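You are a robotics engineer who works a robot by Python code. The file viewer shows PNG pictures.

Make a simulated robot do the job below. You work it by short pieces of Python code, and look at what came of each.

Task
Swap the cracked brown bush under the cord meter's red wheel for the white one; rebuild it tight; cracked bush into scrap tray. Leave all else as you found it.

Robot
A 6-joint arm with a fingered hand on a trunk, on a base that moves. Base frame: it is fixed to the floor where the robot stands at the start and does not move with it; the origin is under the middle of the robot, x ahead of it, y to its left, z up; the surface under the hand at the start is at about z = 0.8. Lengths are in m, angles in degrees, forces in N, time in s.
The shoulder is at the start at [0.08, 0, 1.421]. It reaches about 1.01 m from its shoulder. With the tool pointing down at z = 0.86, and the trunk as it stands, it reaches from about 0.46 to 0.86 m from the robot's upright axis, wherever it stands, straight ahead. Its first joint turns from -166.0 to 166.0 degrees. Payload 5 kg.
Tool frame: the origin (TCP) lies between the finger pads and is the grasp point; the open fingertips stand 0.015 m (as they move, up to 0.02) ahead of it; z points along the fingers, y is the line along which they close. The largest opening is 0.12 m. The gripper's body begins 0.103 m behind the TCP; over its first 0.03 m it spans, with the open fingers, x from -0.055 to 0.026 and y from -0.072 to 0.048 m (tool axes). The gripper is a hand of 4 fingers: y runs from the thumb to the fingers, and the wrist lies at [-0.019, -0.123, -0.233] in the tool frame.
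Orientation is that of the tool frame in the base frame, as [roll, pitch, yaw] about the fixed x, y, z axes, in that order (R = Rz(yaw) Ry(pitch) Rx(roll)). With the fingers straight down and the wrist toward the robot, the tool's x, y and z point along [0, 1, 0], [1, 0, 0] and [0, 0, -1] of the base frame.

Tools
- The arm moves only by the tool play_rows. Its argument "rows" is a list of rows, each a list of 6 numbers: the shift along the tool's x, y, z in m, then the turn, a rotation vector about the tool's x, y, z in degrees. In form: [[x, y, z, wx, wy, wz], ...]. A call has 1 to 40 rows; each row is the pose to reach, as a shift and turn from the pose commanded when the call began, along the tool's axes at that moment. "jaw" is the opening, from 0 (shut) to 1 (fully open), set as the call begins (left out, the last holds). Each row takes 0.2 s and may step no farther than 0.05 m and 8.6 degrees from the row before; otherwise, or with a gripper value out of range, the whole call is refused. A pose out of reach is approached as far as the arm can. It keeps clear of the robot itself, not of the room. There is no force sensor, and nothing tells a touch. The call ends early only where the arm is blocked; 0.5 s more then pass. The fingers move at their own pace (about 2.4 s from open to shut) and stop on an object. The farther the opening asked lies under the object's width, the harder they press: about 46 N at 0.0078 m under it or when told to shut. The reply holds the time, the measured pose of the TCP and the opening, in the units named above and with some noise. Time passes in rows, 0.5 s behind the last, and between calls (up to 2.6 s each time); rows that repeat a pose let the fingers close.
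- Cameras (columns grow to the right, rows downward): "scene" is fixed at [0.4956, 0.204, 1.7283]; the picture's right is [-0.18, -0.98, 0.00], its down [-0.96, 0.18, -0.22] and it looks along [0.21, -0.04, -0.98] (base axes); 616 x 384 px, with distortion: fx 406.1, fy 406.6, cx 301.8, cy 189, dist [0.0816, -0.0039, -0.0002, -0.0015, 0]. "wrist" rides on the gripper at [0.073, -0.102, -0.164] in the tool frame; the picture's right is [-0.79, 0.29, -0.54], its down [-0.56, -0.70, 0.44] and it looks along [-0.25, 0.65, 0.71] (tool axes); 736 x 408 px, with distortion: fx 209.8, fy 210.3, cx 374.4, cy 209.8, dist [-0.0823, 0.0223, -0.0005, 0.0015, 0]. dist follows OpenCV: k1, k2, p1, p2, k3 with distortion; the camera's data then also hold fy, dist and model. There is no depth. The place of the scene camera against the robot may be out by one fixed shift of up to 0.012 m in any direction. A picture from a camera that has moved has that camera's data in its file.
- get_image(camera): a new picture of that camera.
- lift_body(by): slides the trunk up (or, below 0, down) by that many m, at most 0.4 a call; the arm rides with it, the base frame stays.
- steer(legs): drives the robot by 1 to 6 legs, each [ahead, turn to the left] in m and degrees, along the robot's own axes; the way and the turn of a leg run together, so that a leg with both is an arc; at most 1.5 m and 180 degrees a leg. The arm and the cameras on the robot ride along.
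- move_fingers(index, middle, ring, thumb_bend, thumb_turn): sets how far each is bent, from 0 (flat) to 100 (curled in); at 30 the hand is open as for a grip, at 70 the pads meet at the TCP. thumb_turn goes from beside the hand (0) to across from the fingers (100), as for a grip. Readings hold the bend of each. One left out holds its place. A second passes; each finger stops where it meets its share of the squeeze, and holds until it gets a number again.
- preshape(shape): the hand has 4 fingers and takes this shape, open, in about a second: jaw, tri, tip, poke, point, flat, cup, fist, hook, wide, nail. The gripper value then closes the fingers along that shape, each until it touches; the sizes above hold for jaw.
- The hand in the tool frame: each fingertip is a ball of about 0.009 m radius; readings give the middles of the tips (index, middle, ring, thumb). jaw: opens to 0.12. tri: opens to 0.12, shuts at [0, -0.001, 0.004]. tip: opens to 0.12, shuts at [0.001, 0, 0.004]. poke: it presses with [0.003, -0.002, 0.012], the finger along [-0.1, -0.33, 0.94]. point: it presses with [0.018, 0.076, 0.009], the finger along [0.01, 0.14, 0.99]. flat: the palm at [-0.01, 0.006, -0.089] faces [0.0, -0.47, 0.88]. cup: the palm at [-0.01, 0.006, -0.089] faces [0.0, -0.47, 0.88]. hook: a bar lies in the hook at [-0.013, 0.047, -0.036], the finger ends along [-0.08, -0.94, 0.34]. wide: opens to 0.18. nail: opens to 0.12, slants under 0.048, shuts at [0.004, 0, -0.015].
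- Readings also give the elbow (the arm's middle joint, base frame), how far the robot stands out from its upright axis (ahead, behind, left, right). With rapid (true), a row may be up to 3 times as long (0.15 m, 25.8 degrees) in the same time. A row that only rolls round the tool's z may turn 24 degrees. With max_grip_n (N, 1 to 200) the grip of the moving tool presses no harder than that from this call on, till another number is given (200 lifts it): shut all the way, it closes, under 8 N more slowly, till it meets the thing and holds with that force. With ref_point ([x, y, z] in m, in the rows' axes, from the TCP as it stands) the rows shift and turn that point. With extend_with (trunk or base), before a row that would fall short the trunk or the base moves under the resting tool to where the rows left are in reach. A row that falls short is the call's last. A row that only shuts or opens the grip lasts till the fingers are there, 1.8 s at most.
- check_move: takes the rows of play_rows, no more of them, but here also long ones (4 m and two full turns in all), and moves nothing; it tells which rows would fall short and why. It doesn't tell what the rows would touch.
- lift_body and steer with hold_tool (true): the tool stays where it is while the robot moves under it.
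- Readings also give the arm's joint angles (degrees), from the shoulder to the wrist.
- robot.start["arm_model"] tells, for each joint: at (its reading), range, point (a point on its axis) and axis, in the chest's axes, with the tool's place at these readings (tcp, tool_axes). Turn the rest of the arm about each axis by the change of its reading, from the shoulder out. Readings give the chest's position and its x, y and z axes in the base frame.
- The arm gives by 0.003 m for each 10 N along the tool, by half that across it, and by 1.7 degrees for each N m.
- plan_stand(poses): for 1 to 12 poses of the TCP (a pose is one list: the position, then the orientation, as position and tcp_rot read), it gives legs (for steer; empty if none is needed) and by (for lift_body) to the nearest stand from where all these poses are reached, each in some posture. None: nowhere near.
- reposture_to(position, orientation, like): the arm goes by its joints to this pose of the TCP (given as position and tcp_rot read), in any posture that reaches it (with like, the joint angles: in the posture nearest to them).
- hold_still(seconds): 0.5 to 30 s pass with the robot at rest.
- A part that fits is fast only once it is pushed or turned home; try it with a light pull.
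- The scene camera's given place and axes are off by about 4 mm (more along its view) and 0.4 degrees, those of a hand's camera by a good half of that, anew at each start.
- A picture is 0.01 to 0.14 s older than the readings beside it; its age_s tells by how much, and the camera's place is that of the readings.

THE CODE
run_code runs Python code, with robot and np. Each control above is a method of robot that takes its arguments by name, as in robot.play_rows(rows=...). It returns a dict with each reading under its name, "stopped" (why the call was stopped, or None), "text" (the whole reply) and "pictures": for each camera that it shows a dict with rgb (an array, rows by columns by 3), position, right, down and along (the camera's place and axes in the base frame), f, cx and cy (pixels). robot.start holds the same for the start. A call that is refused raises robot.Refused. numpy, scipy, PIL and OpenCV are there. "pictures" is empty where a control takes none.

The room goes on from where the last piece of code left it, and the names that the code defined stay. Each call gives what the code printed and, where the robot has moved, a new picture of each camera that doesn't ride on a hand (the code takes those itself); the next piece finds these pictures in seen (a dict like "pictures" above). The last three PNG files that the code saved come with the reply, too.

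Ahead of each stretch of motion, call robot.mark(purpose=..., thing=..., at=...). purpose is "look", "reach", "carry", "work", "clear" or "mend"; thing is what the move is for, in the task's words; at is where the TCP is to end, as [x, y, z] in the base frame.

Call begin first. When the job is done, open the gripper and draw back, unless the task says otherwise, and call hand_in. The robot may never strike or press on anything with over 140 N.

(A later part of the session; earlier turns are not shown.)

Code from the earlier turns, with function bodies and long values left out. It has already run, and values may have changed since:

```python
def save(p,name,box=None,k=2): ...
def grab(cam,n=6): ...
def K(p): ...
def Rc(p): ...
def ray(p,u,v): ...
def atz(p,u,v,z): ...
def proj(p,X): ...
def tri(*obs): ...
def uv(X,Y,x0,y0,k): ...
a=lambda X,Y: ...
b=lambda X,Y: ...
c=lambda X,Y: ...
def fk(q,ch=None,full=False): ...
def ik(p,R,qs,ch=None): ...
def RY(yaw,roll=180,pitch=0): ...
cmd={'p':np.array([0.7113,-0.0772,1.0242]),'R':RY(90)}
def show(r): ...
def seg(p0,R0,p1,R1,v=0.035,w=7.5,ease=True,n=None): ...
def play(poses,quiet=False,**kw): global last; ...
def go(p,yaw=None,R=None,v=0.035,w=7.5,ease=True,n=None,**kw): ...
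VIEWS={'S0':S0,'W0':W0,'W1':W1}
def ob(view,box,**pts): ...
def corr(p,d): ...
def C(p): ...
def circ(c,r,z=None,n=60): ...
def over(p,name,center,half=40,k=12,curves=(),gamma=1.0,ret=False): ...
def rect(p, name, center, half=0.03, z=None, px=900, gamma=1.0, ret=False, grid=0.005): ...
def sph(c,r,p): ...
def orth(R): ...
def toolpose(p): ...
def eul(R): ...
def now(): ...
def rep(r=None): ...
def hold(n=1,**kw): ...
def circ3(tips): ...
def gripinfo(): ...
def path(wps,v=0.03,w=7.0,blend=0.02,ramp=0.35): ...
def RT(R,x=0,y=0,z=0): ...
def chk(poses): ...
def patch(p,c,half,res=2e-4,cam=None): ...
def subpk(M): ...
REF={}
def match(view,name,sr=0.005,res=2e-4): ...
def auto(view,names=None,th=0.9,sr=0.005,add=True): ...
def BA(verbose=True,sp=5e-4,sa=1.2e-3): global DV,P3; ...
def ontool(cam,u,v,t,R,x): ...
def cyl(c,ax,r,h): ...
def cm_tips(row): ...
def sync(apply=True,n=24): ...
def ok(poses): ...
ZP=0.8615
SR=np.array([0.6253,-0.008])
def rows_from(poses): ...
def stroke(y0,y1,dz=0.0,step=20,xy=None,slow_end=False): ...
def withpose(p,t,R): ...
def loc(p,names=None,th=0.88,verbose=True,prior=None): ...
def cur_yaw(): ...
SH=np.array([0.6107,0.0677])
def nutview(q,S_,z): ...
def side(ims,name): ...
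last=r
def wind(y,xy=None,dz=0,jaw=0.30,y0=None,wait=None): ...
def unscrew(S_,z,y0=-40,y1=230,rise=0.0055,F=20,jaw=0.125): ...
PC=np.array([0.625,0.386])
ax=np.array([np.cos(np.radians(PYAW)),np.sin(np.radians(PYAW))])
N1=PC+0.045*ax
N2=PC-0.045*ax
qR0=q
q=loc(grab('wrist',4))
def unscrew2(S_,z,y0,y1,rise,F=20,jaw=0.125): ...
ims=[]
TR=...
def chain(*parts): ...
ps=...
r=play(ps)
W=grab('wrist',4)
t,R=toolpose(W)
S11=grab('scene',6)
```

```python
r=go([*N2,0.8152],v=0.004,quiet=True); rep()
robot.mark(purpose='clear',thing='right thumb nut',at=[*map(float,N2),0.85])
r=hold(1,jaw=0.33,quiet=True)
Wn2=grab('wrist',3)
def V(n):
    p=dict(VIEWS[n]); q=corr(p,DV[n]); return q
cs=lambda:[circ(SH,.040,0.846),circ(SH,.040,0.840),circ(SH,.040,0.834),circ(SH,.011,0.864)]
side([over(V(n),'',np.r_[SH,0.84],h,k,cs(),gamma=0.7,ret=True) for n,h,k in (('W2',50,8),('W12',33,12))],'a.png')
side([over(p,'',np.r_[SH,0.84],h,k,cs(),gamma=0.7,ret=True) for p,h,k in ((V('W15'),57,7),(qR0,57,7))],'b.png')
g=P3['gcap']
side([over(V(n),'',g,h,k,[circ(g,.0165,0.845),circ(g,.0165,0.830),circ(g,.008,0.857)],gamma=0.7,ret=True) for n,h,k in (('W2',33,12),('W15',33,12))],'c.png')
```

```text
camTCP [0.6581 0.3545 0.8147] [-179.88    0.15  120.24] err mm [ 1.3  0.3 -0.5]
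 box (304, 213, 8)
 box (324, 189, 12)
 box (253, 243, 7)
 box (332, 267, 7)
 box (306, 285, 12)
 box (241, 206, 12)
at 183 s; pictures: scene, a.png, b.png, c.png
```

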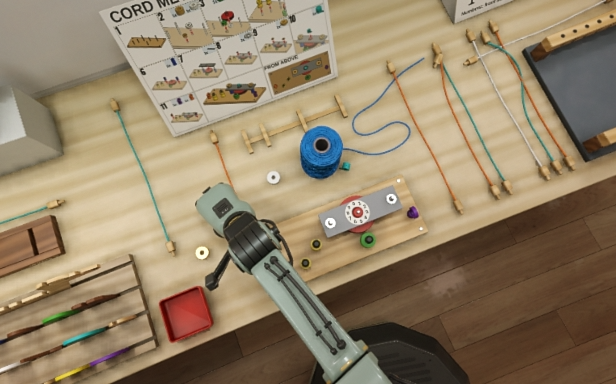

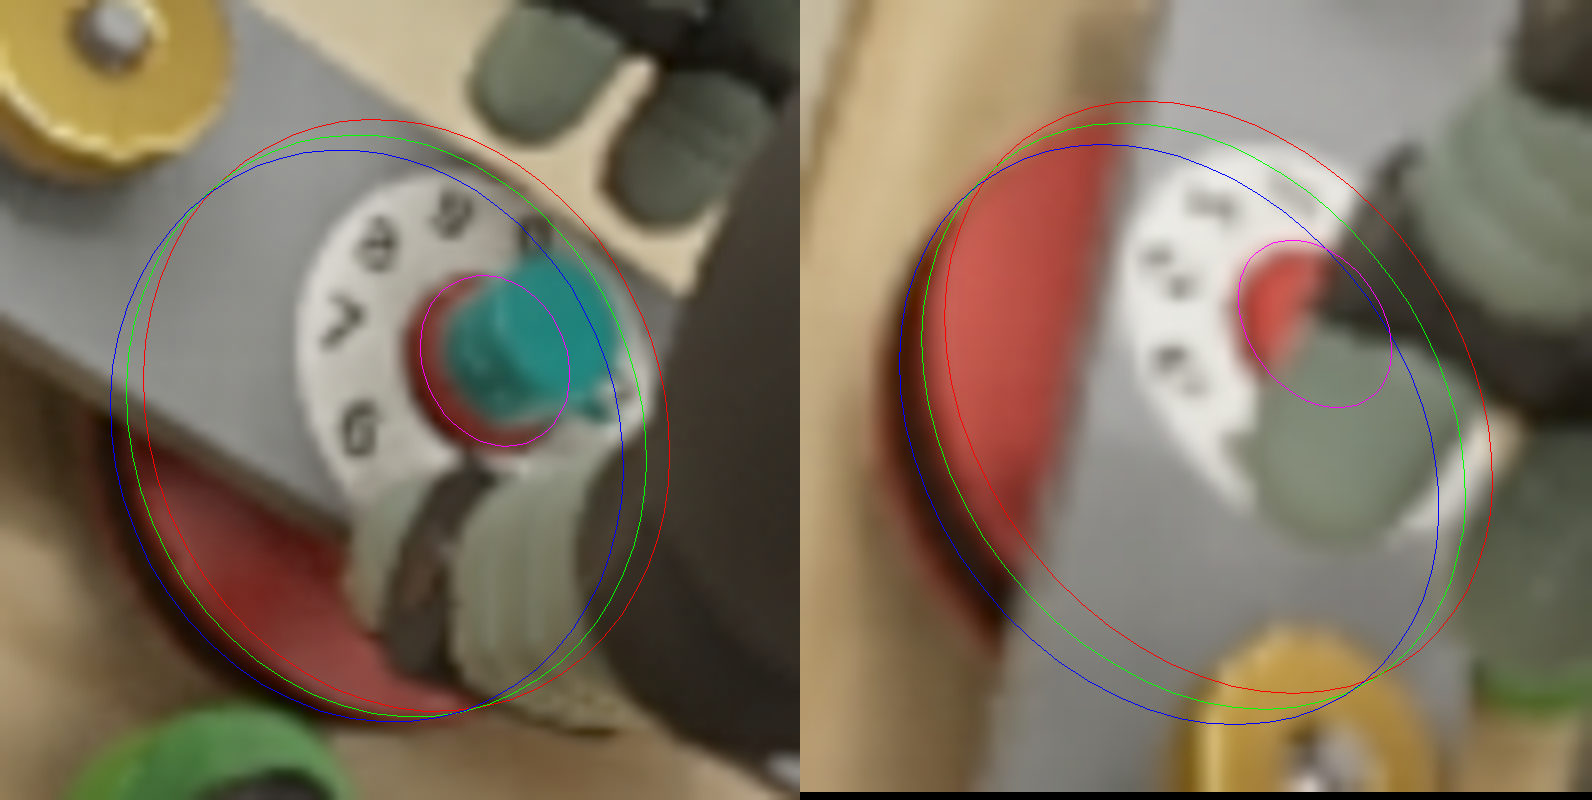

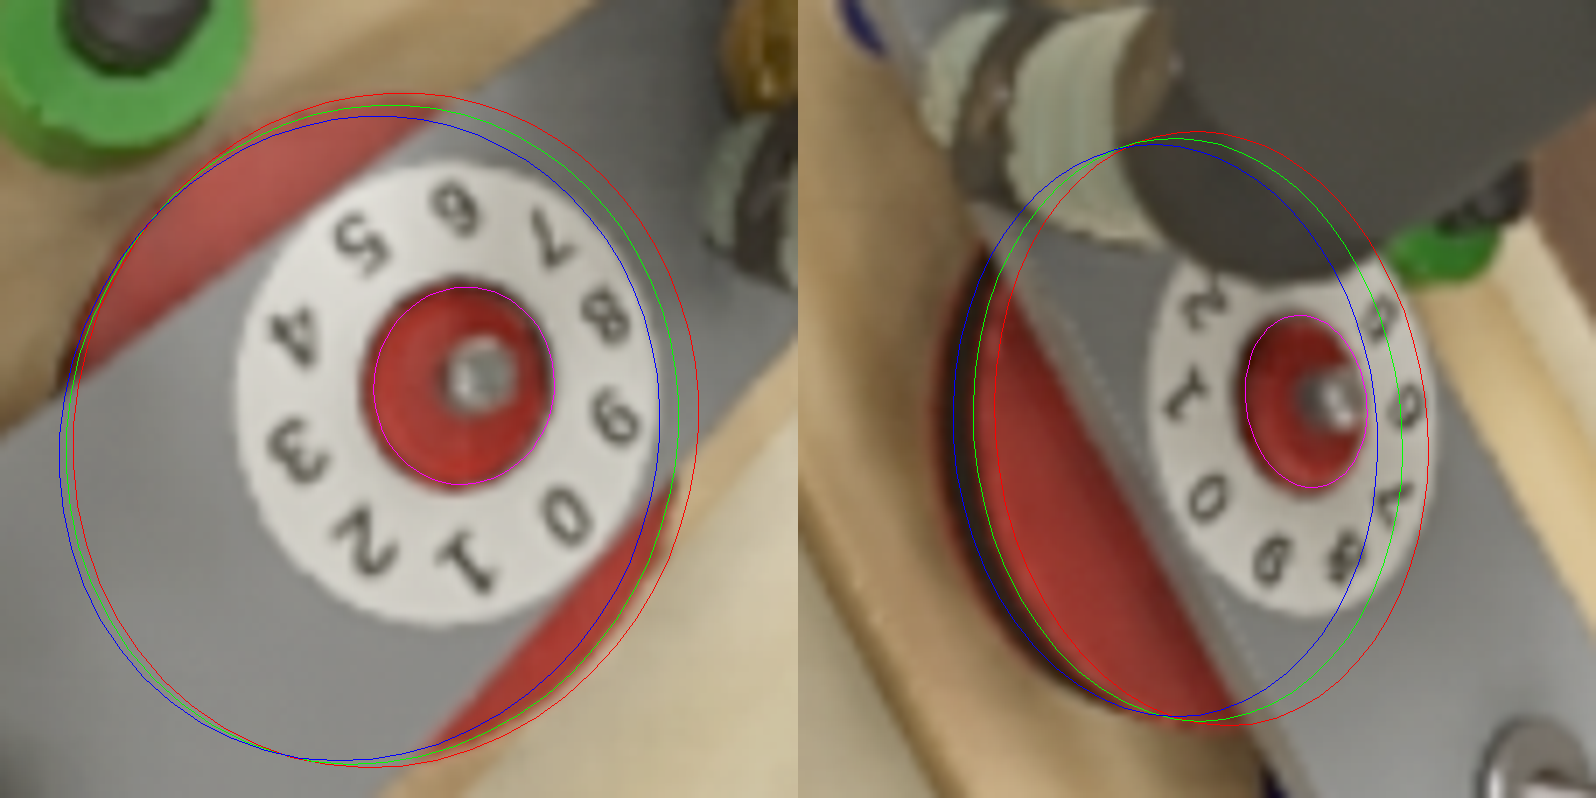

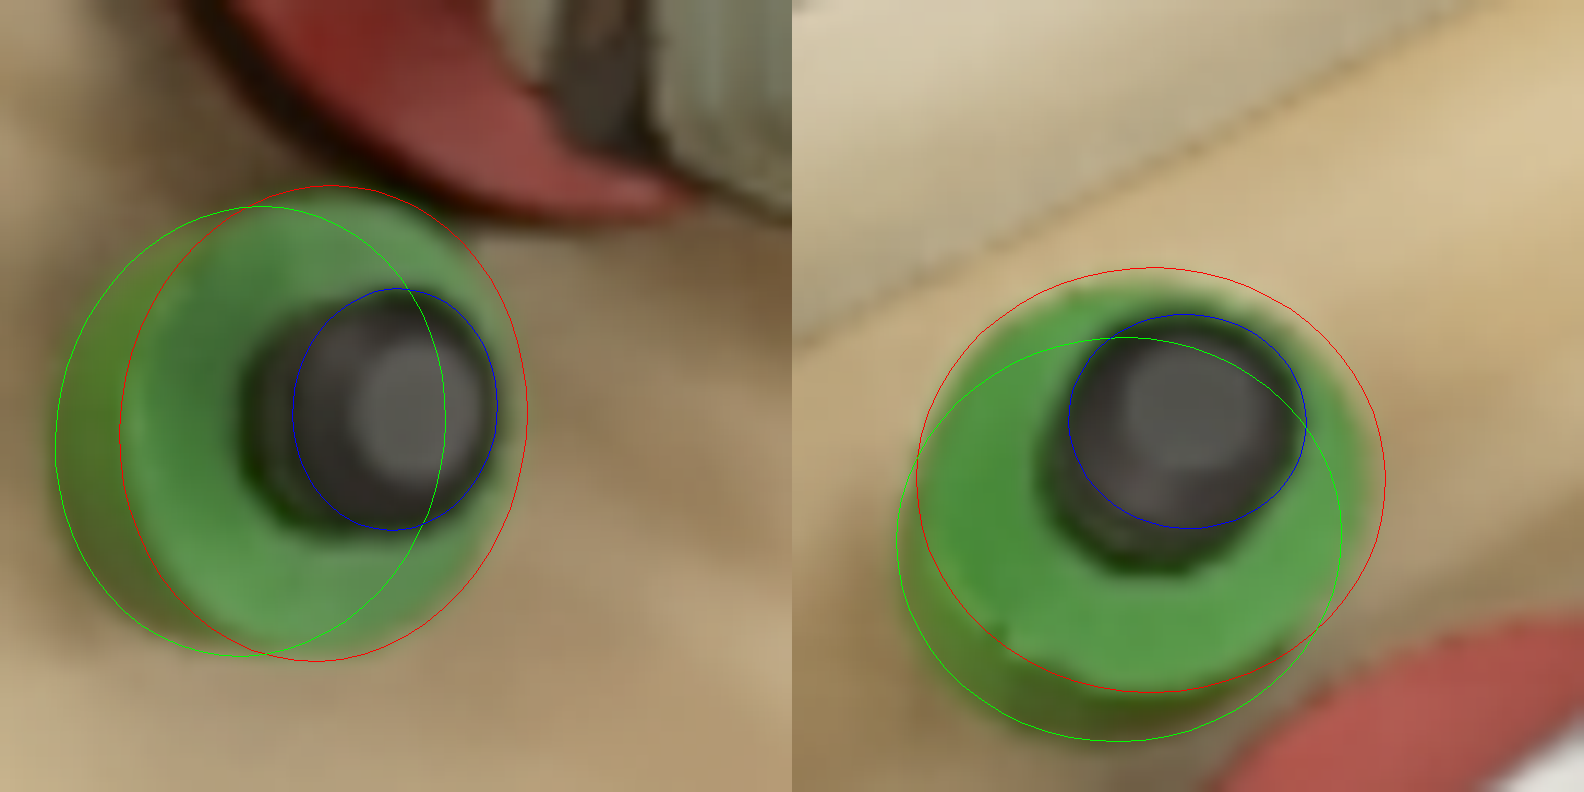

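```python
PG=np.array([0.613,0.0582,0.8602]); BY=101.3
robot.mark(purpose='reach',thing='grey top plate',at=list(map(float,PG)))
ps=path([([*N2,0.85],RY(119)),([0.64,0.24,0.91],RY(112)),([0.614,0.075,0.918],RY(BY+1)),([*PG[:2],0.895],RY(BY)),(PG,RY(BY))],v=0.032,w=8,blend=0.014)
print(len(ps)); assert ok(ps)
r=play(ps,jaw=0.52); rep()
W17=grab('wrist',5); q17=loc(W17); t,R=toolpose(q17); tb=t+np.array(last['fingertips'])@R.T; print(tb)
over(q17,'a.png',PG,70,7,[sph(tb[i],.009,q17) for i in (0,1,3)],gamma=0.7); save(W17,'w.png',None,2)
```

```text
15
t 186.0 stop None pos [0.6131, 0.0572, 0.8604] rot [180.0, -0.2, 101.2] w 0.0606 bend [49.0, 49.0, 95.0, 51.0, 100.0] 
  tips [[0.0115, 0.0403, 0.005], [-0.011, 0.0414, 0.0054], [-0.0327, -0.008, -0.0657], [0.0003, -0.0412, 0.0029]] 
  q [-2.0, 5.1, 0.0, 90.8, 6.5, -59.4, -10.6] chest [-0.0006, 0.0009, 1.4999] cmd [0.613  0.0582 0.8602]
  camTCP [0.6145 0.057  0.8605] [-179.99    0.09  101.24] err mm [ 1.5 -1.2  0.3]
loc ['sTL', 'sBL', 'white', 'spool', 'y1', 'y2'] tcp [0.6139 0.0588 0.8605] -cmd mm [0.9 0.6 0.3] rms px 0.15
[[0.6511 0.078  0.8554]
 [0.6566 0.0561 0.855 ]
 [0.6125 0.0252 0.9262]
 [0.5734 0.0511 0.8576]]
a.png box (303, 181, 7)
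at 186 s; pictures: scene, a.png, w.png
```

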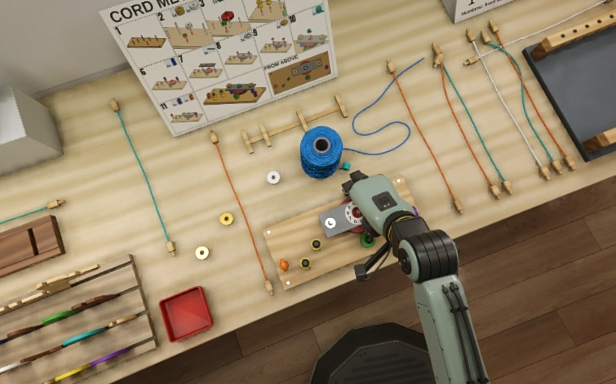

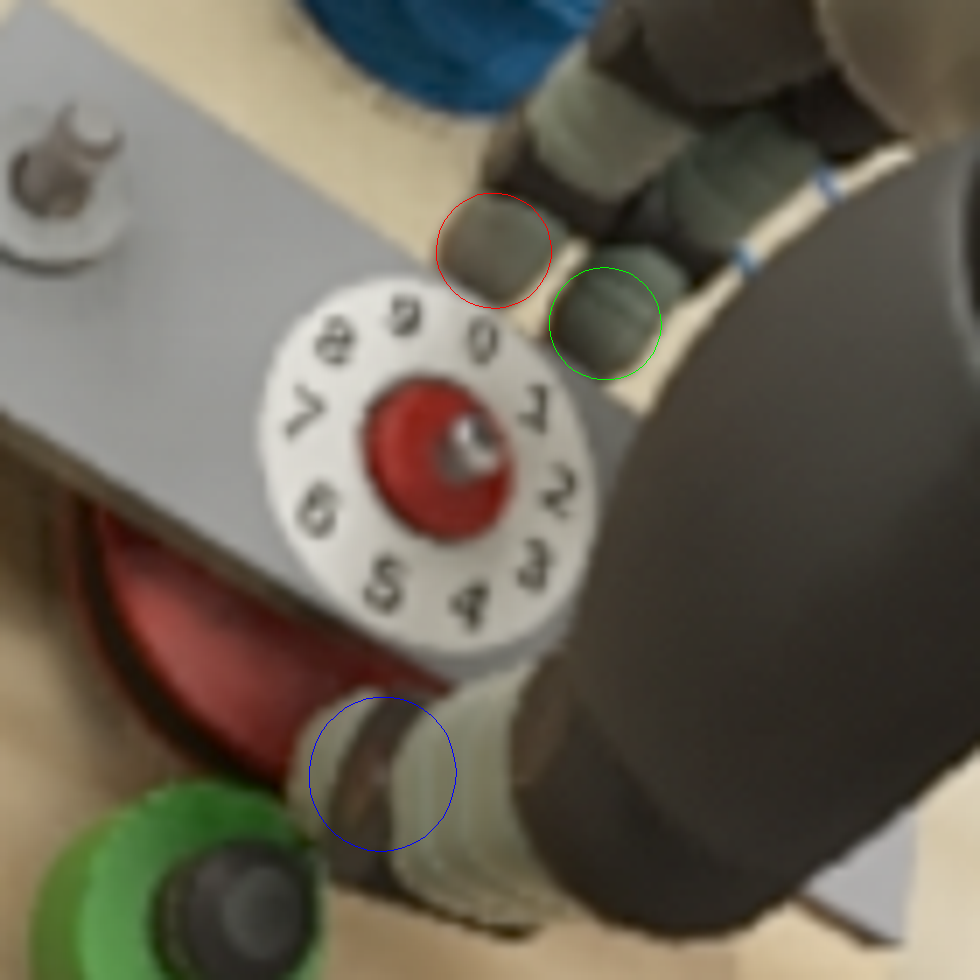

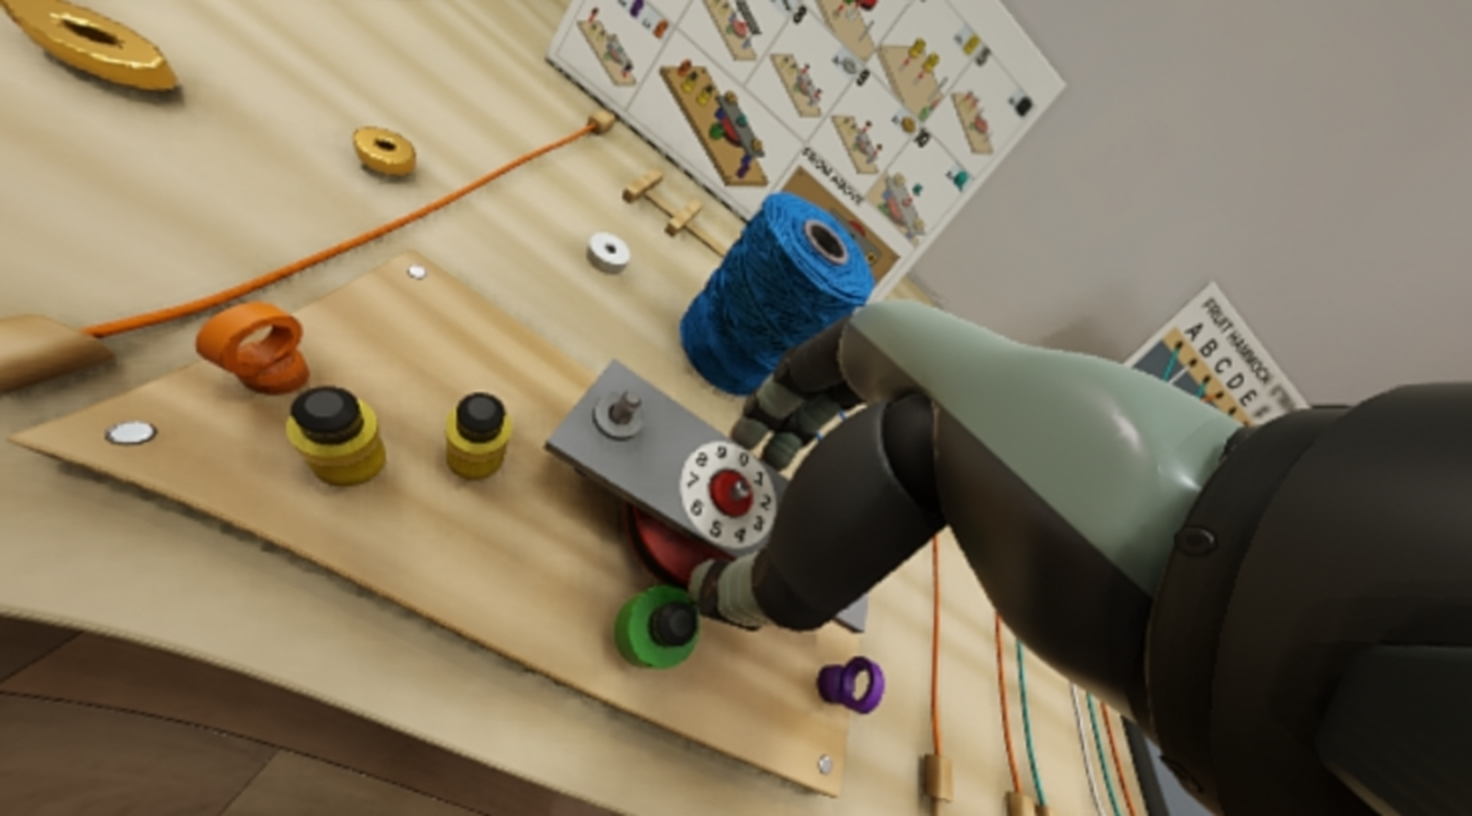

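```python
r=hold(2,jaw=0.36,max_grip_n=20); rep()
W18=grab('wrist',5); q18=loc(W18); t,R=toolpose(q18); tb=t+np.array(last['fingertips'])@R.T
over(q18,'a.png',PG+[0,0.02,0],80,6,[sph(tb[i],.009,q18) for i in (0,1,3)],gamma=0.7)
```

```text
t 187.5 stop None pos [0.6132, 0.0589, 0.8618] rot [179.9, -0.2, 101.1] w 0.0467 bend [54.0, 54.0, 99.0, 55.0, 100.0] 
  tips [[0.0118, 0.0333, 0.005], [-0.0104, 0.0328, 0.0055], [-0.0328, -0.0077, -0.0728], [0.0001, -0.0338, 0.0029]] 
  q [-2.0, 5.0, 0.0, 91.0, 6.5, -59.4, -10.5] chest [-0.0004, 0.0009, 1.5] cmd [0.613  0.0582 0.8602]
  camTCP [0.6144 0.0572 0.8611] [179.93   0.09 101.2 ] err mm [ 1.4 -1.   0.9]
loc ['sTL', 'sBL', 'white', 'spool', 'y1', 'y2'] tcp [0.6137 0.059  0.8611] -cmd mm [0.7 0.8 0.9] rms px 0.15
a.png box (277, 158, 6)
at 187 s; pictures: scene, a.png
```

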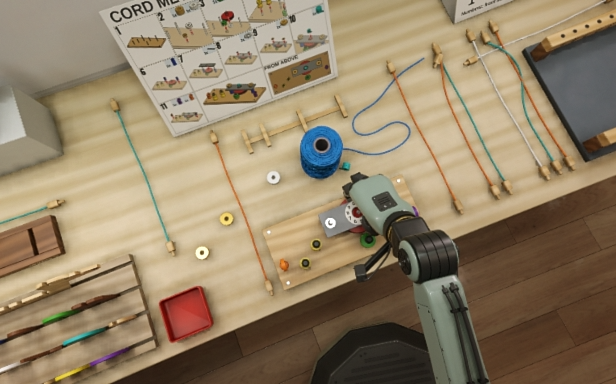

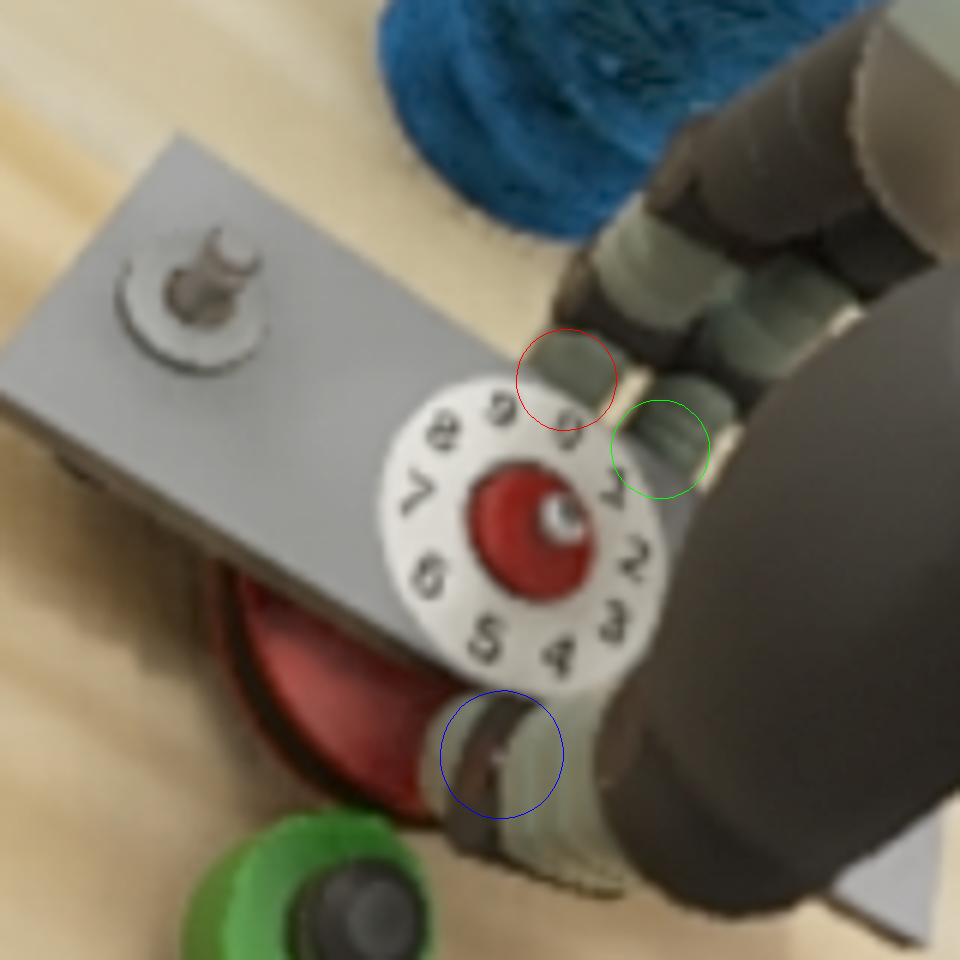

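```python
robot.mark(purpose='carry',thing='grey top plate with its washers, to rest on the two nuts',at=[*map(float,PC),0.816])
r=go(PG+[0,0,0.036],v=0.008); rep()
W19=grab('wrist',5); q19=loc(W19); t,R=toolpose(q19); tb=t+np.array(last['fingertips'])@R.T
over(q19,'a.png',t+[0,0.02,0],80,6,[sph(tb[i],.009,q19) for i in (0,1,3)],gamma=0.7); save(W19,'w.png',None,2)
```

```text
t 189.3 stop None pos [0.6137, 0.0579, 0.8956] rot [179.9, -0.2, 101.2] w 0.0467 bend [54.0, 54.0, 100.0, 55.0, 100.0] 
  tips [[0.0107, 0.0335, 0.0046], [-0.0122, 0.0318, 0.0056], [-0.0332, -0.0046, -0.078], [0.0001, -0.0338, 0.0029]] 
  q [-2.0, 5.3, 0.0, 96.4, 6.2, -65.2, -9.9] chest [-0.0004, 0.0009, 1.4999] cmd [0.613  0.0582 0.8962]
  camTCP [0.6142 0.0591 0.8953] [179.98  -0.05 101.27] err mm [ 1.2  0.9 -0.9]
loc ['sTL', 'sBL', 'white', 'spool', 'y1', 'y2', 'gcap'] tcp [0.6144 0.0587 0.8955] -cmd mm [ 1.4  0.5 -0.7] rms px 0.09
a.png box (278, 156, 6)
at 189 s; pictures: scene, a.png, w.png
```

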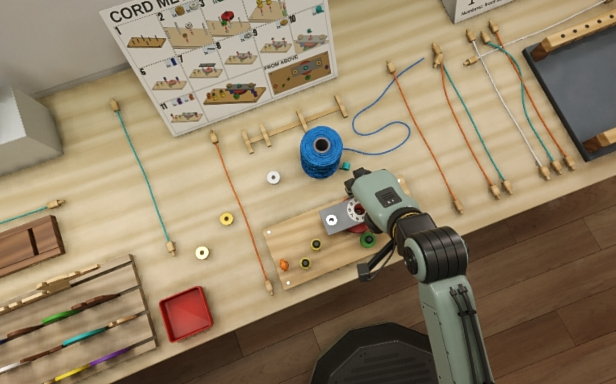

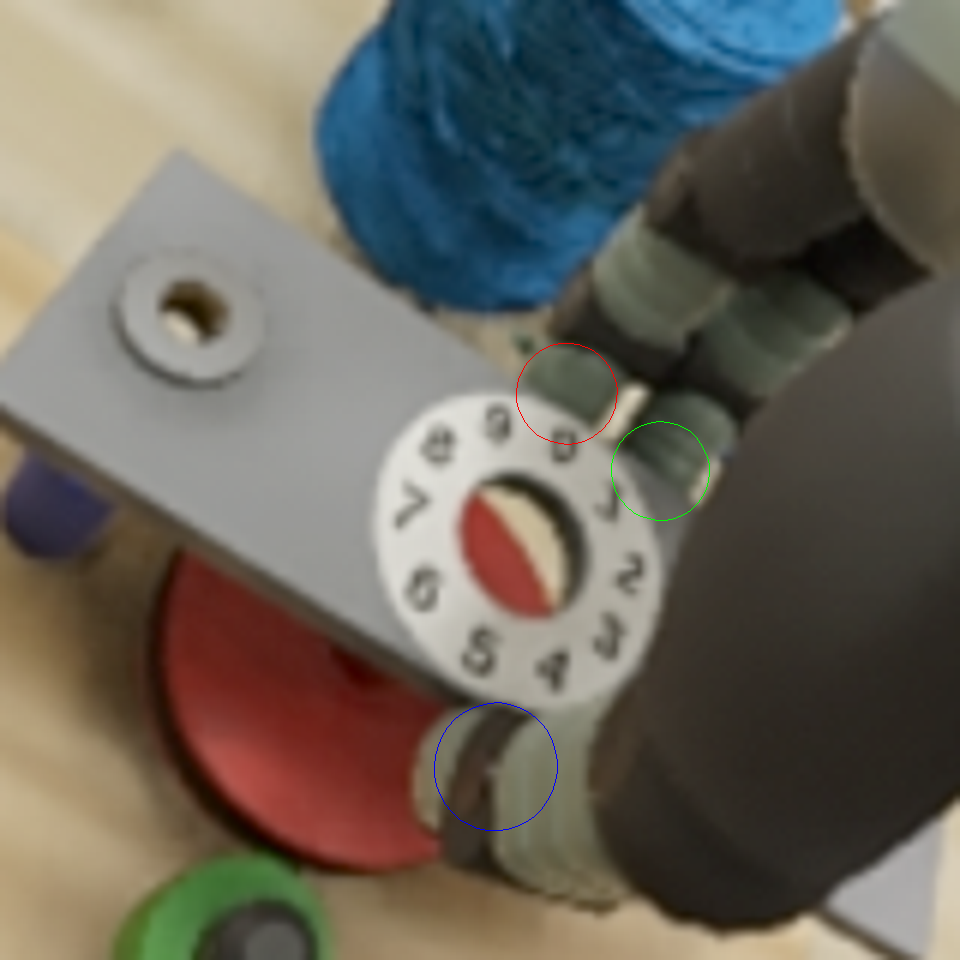

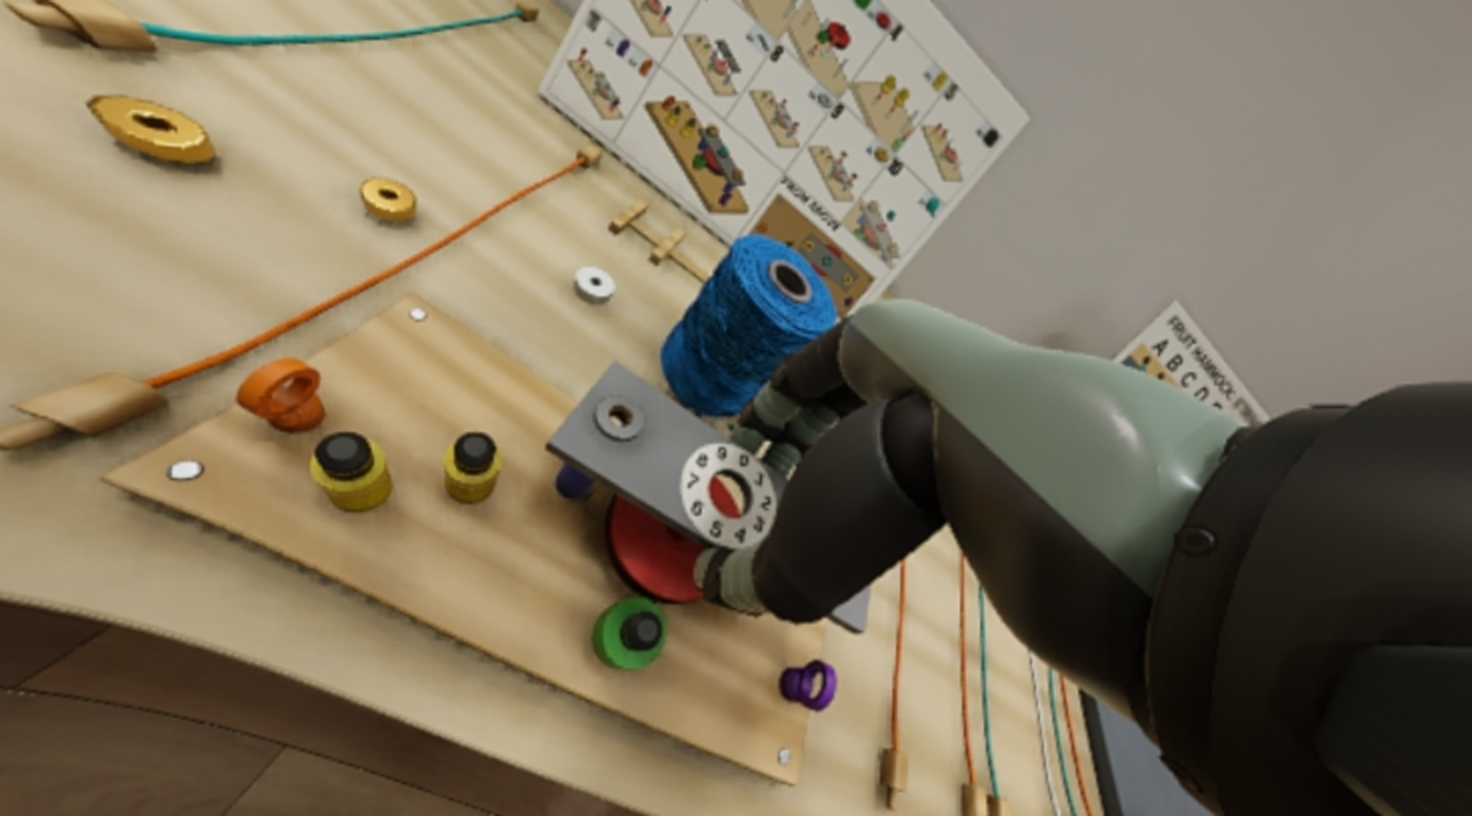

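```python
S12=grab('scene',6)
side([rect(p,'',np.r_[N,0.8135],0.025,px=450,ret=True) for N in (N1,N2) for p in (S12,q19)],'a.png')
```

```text
at 189 s; pictures: a.png
```

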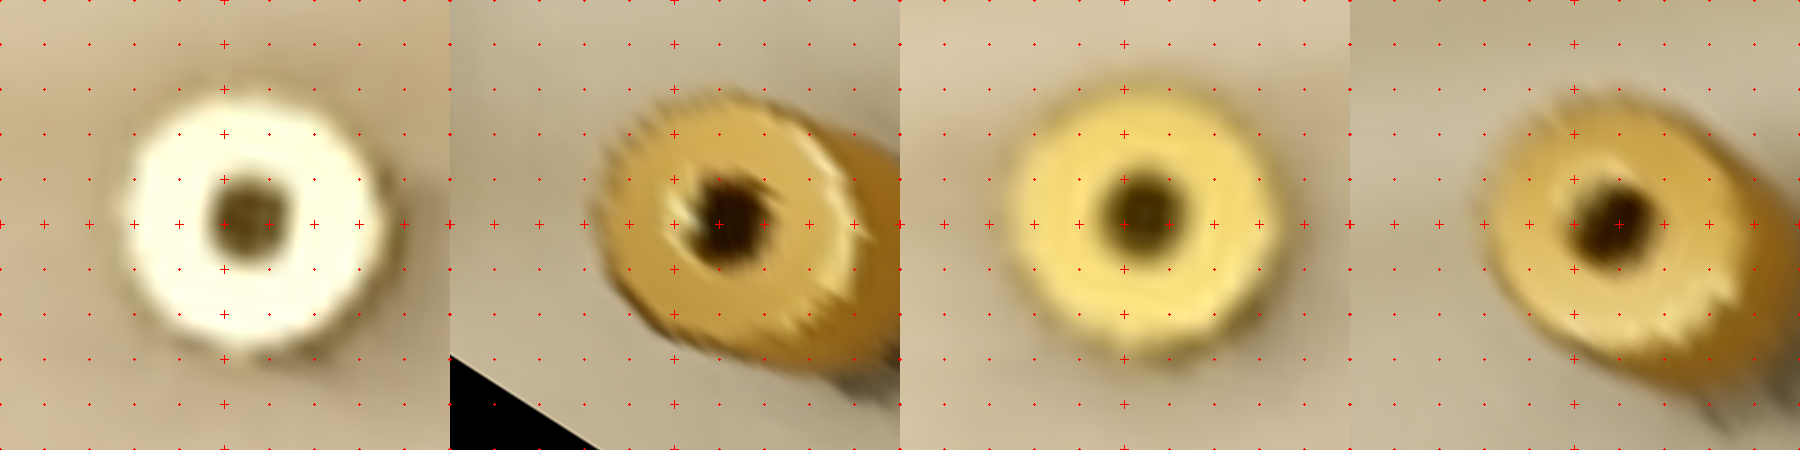

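```python
N1=np.array([0.5935,0.4157]); N2=np.array([0.658,0.3525])
PP=np.r_[(N1+N2)/2-0.004*ax-[0.0008,0.0005],0.8158]
ps=path([([0.613,0.09,0.907],RY(103)),([0.62,0.28,0.90],RY(122)),([0.627,0.375,0.865],RY(134)),([*PP[:2],0.835],RY(135))],v=0.025,w=5,blend=0.015)
ps=chain(lambda:ps,lambda:seg(cmd['p'],cmd['R'],PP,RY(135),v=0.007))
print(len(ps)); assert ok(ps)
r=play(ps); rep()
W20=grab('wrist',5); t,R=toolpose(W20)
over(W20,'a.png',t+R@[0.02,0,0],80,6,[],gamma=0.7)
```

```text
21
t 193.8 stop None pos [0.6282, 0.3806, 0.8193] rot [179.8, 0.0, 134.8] w 0.0465 bend [54.0, 54.0, 100.0, 55.0, 100.0] 
  tips [[0.0116, 0.032, 0.005], [-0.0112, 0.0325, 0.0049], [-0.0332, -0.0046, -0.078], [-0.0007, -0.0348, 0.0027]] 
  q [-30.5, 28.2, 0.0, 49.8, 12.8, -42.5, -20.9] chest [-0.0022, -0.0003, 1.4995] cmd [0.6278 0.3808 0.8158]
  camTCP [0.6297 0.3812 0.8181] [179.87   0.07 134.89] err mm [1.9 0.4 2.3]
a.png box (276, 159, 6)
at 194 s; pictures: scene, a.png
```

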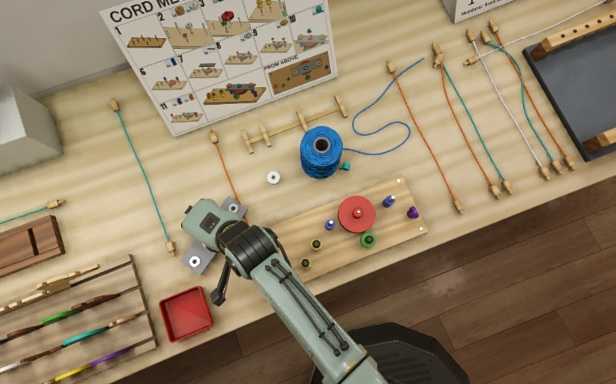

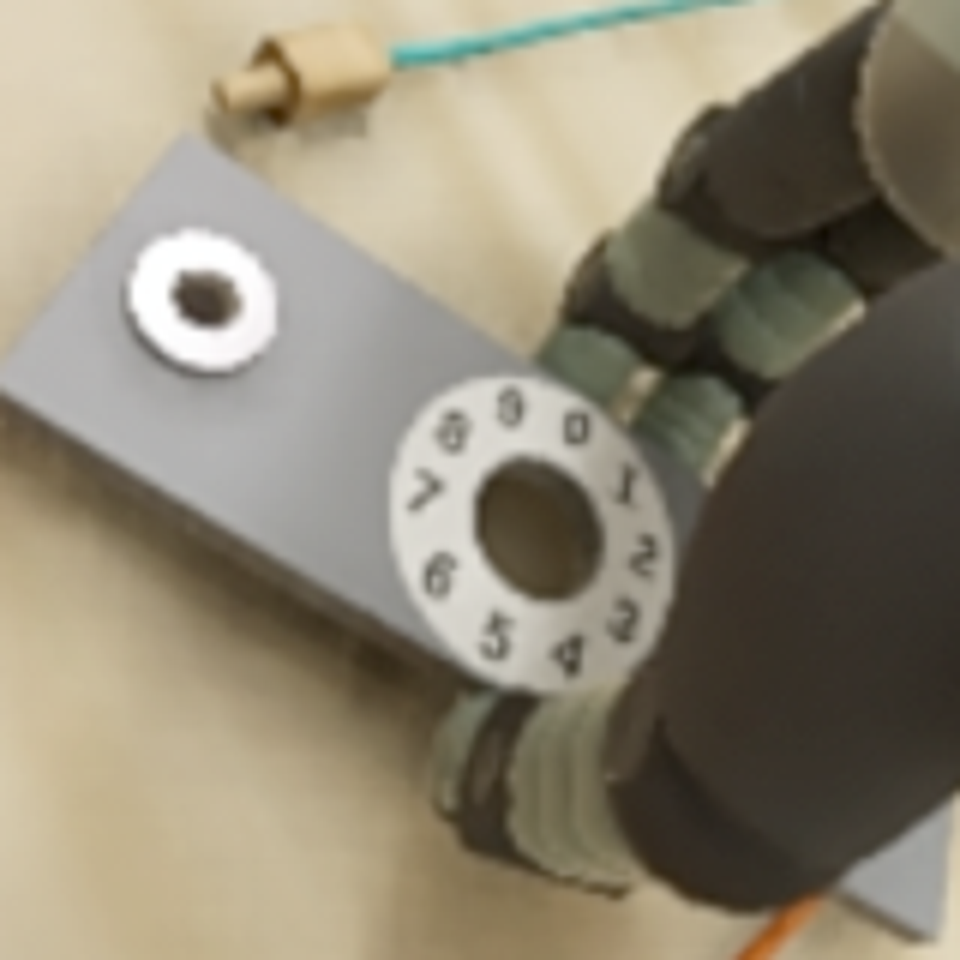

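```python
robot.mark(purpose='clear',thing='grey top plate',at=[*map(float,PP[:2]),0.85])
r=play([(PP+[0,0,0.002],RY(135))]*2,jaw=0.55,quiet=True)
W21=grab('wrist',5); PLATE_REL=dict(cmd=cmd['p'].copy(),view=W21)
robot.mark(purpose='reach',thing='red wheel',at=[*map(float,SH),0.838])
ps=path([([*PP[:2],0.855],RY(135)),([0.62,0.27,0.915],RY(139)),([0.611,0.085,0.92],RY(146)),([*SH,0.90],RY(146))],v=0.035,w=8,blend=0.014)
assert ok(ps); r=play(ps,jaw=0.77); rep()
W22=grab('wrist',5); q22=loc(W22); save(W22,'w.png',None,2)
over(q22,'a.png',np.r_[SH,0.845],60,8,[circ(SH,.040,0.8435),circ(SH,.011,0.8435),circ(SH,.011,0.863),circ(SH,.003,0.8705)],gamma=0.7)
S13=grab('scene',6); rect(S13,'b.png',[0.625,0.385,0.818],0.11,px=900,grid=0.01)
```

```text
t 198.2 stop None pos [0.6103, 0.0664, 0.9004] rot [179.9, 0.0, 146.1] w 0.0921 bend [39.0, 40.0, 95.0, 39.0, 99.0] 
  tips [[0.0109, 0.0549, 0.005], [-0.0113, 0.0552, 0.0046], [-0.0334, -0.0075, -0.0654], [-0.0003, -0.0571, 0.0038]] 
  q [5.5, 14.4, 0.0, 85.2, 32.3, -81.4, -61.2] chest [-0.0002, -0.0, 1.5] cmd [0.6107 0.0677 0.9   ]
  camTCP [0.6118 0.0686 0.8999] [-179.94    0.06  145.96] err mm [ 1.1  0.9 -0.1]
loc ['sTL', 'white', 'y1'] tcp [0.6116 0.0676 0.8994] -cmd mm [ 0.9 -0.1 -0.6] rms px 0.15
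a.png box (287, 204, 8)
at 198 s; pictures: scene, w.png, a.png, b.png
```

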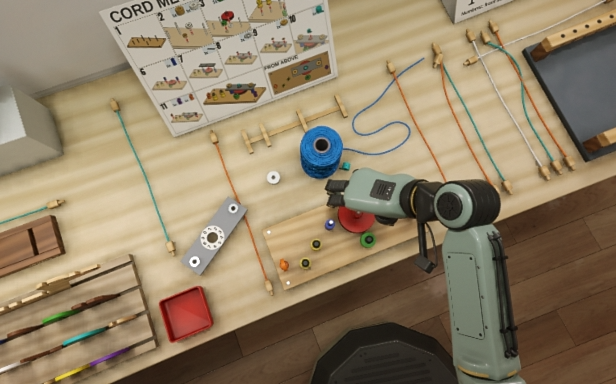

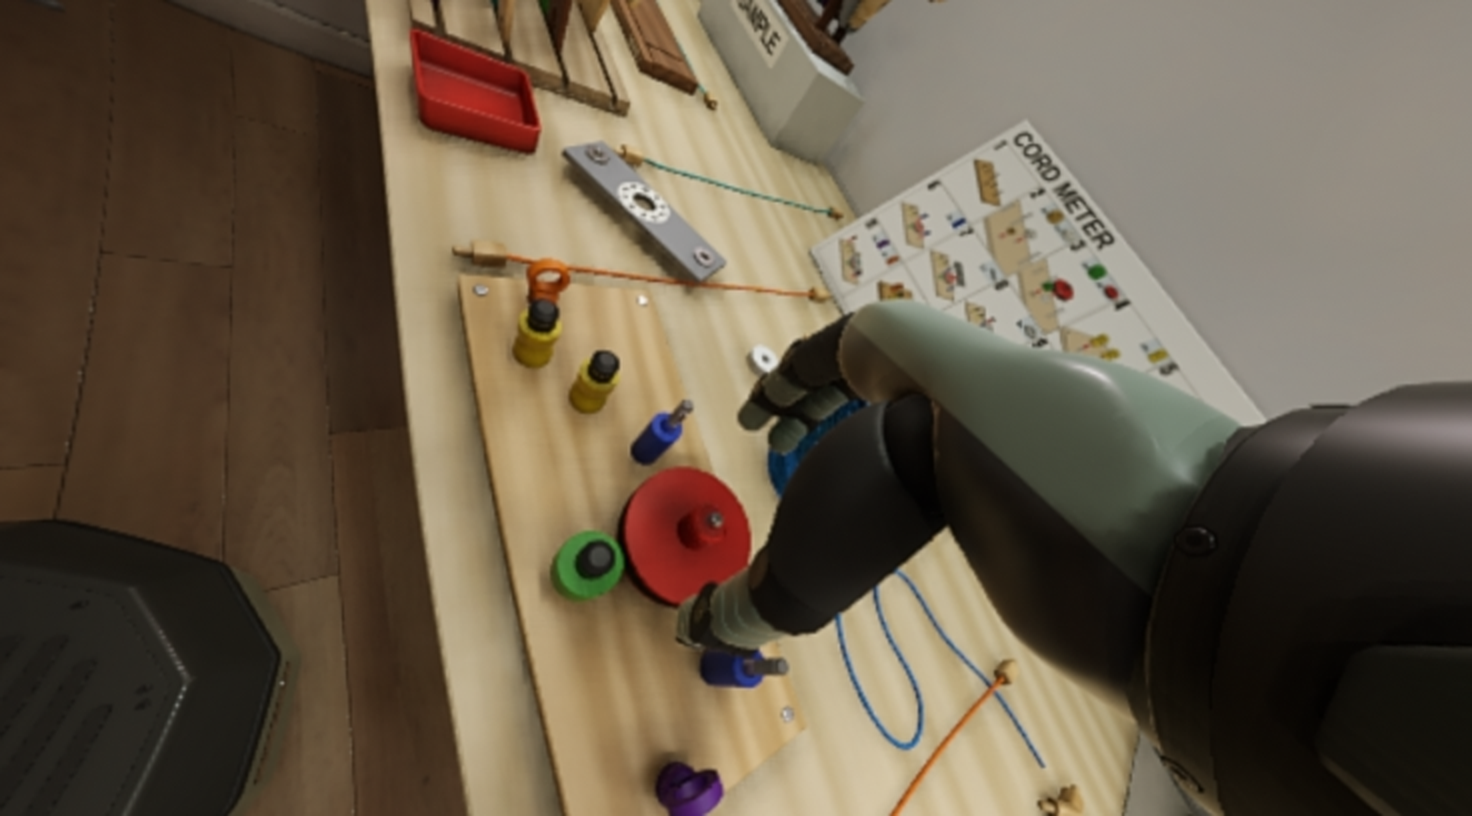

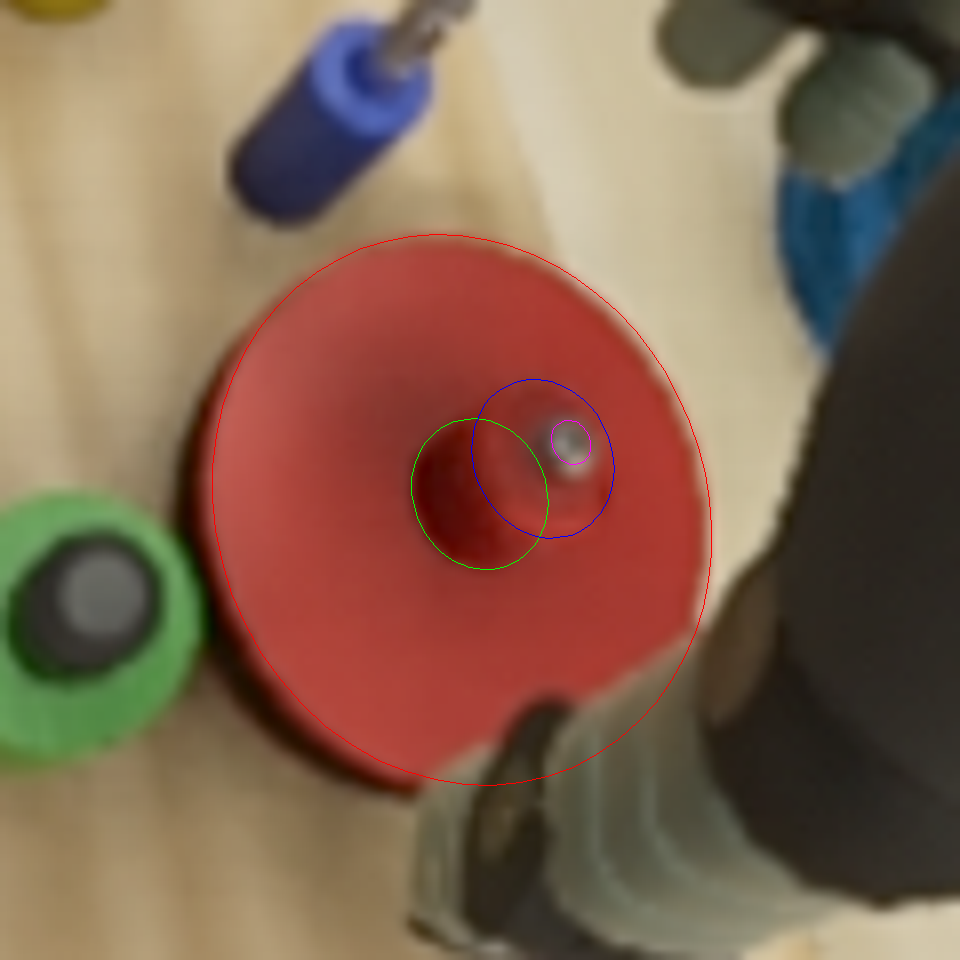

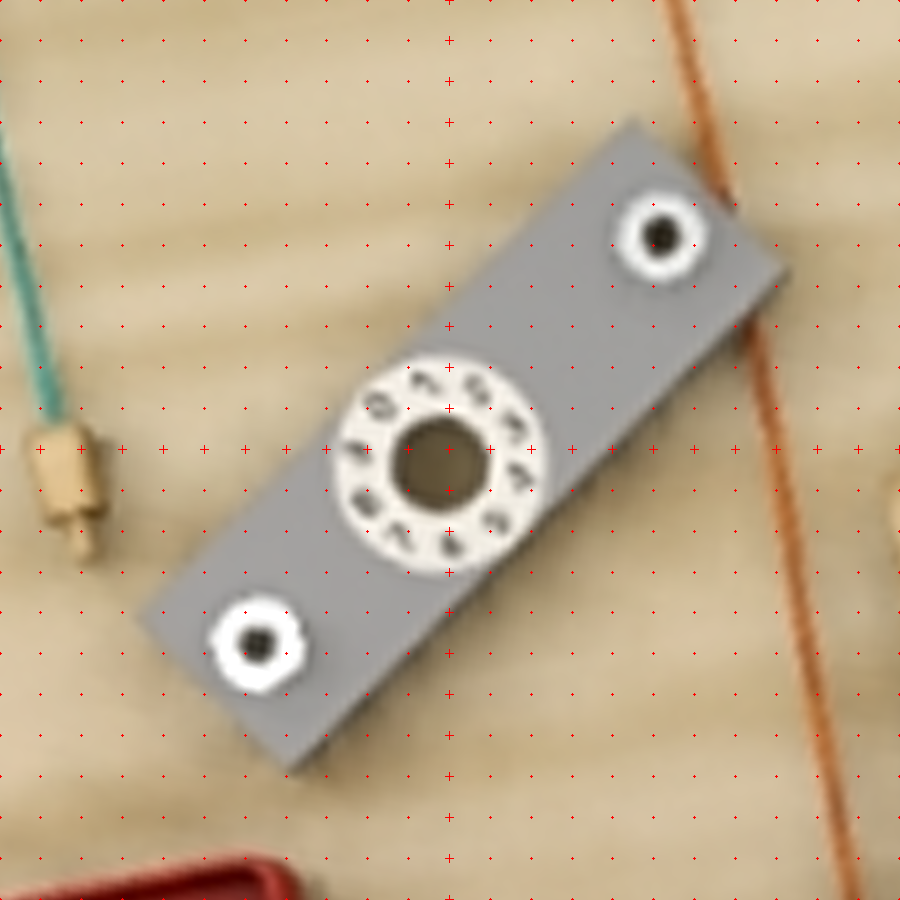

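```python
WG=np.array([0.6102,0.0677,0.8368])
r=go(WG,v=0.018,quiet=True); rep()
r=hold(2,jaw=0.575,max_grip_n=20); gripinfo()
W23=grab('wrist',5); q23=loc(W23); t,R=toolpose(q23); tb=t+np.array(last['fingertips'])@R.T
over(q23,'a.png',np.r_[SH,0.845],70,7,[circ(SH,.040,0.8425),circ(SH,.011,0.8425),circ(SH,.011,0.863),circ(SH,.003,0.8705)]+[sph(tb[i],.009,q23) for i in (0,1,3)],gamma=0.7)
```

```text
camTCP [0.6083 0.068  0.8361] [-179.94    0.04  146.  ] err mm [-1.9  0.3 -0.7]
t 201.0 stop None pos [0.6092, 0.0666, 0.8375] rot [-180.0, 0.0, 146.1] w 0.0715 bend [46.0, 46.0, 99.0, 46.0, 100.0] 
  tips [[0.0108, 0.0442, 0.0049], [-0.0111, 0.0455, 0.0039], [-0.0326, -0.0083, -0.0734], [0.0003, -0.0465, 0.004]] 
  q [5.5, 14.4, 0.0, 74.6, 33.6, -72.5, -67.1] chest [0.0, 0.0002, 1.4999] cmd [0.6102 0.0677 0.8368]
  camTCP [0.6083 0.0683 0.8361] [-179.94    0.1   145.96] err mm [-1.9  0.6 -0.7]
  centre tool [-0.0028 -0.0002  0.0043] r 0.0374 base [0.6106 0.0665 0.8319]
loc ['sTL', 'white'] tcp [0.6094 0.0676 0.8362] -cmd mm [-0.8 -0.1 -0.6] rms px 0.06
a.png box (309, 177, 7)
at 201 s; pictures: scene, a.png
```

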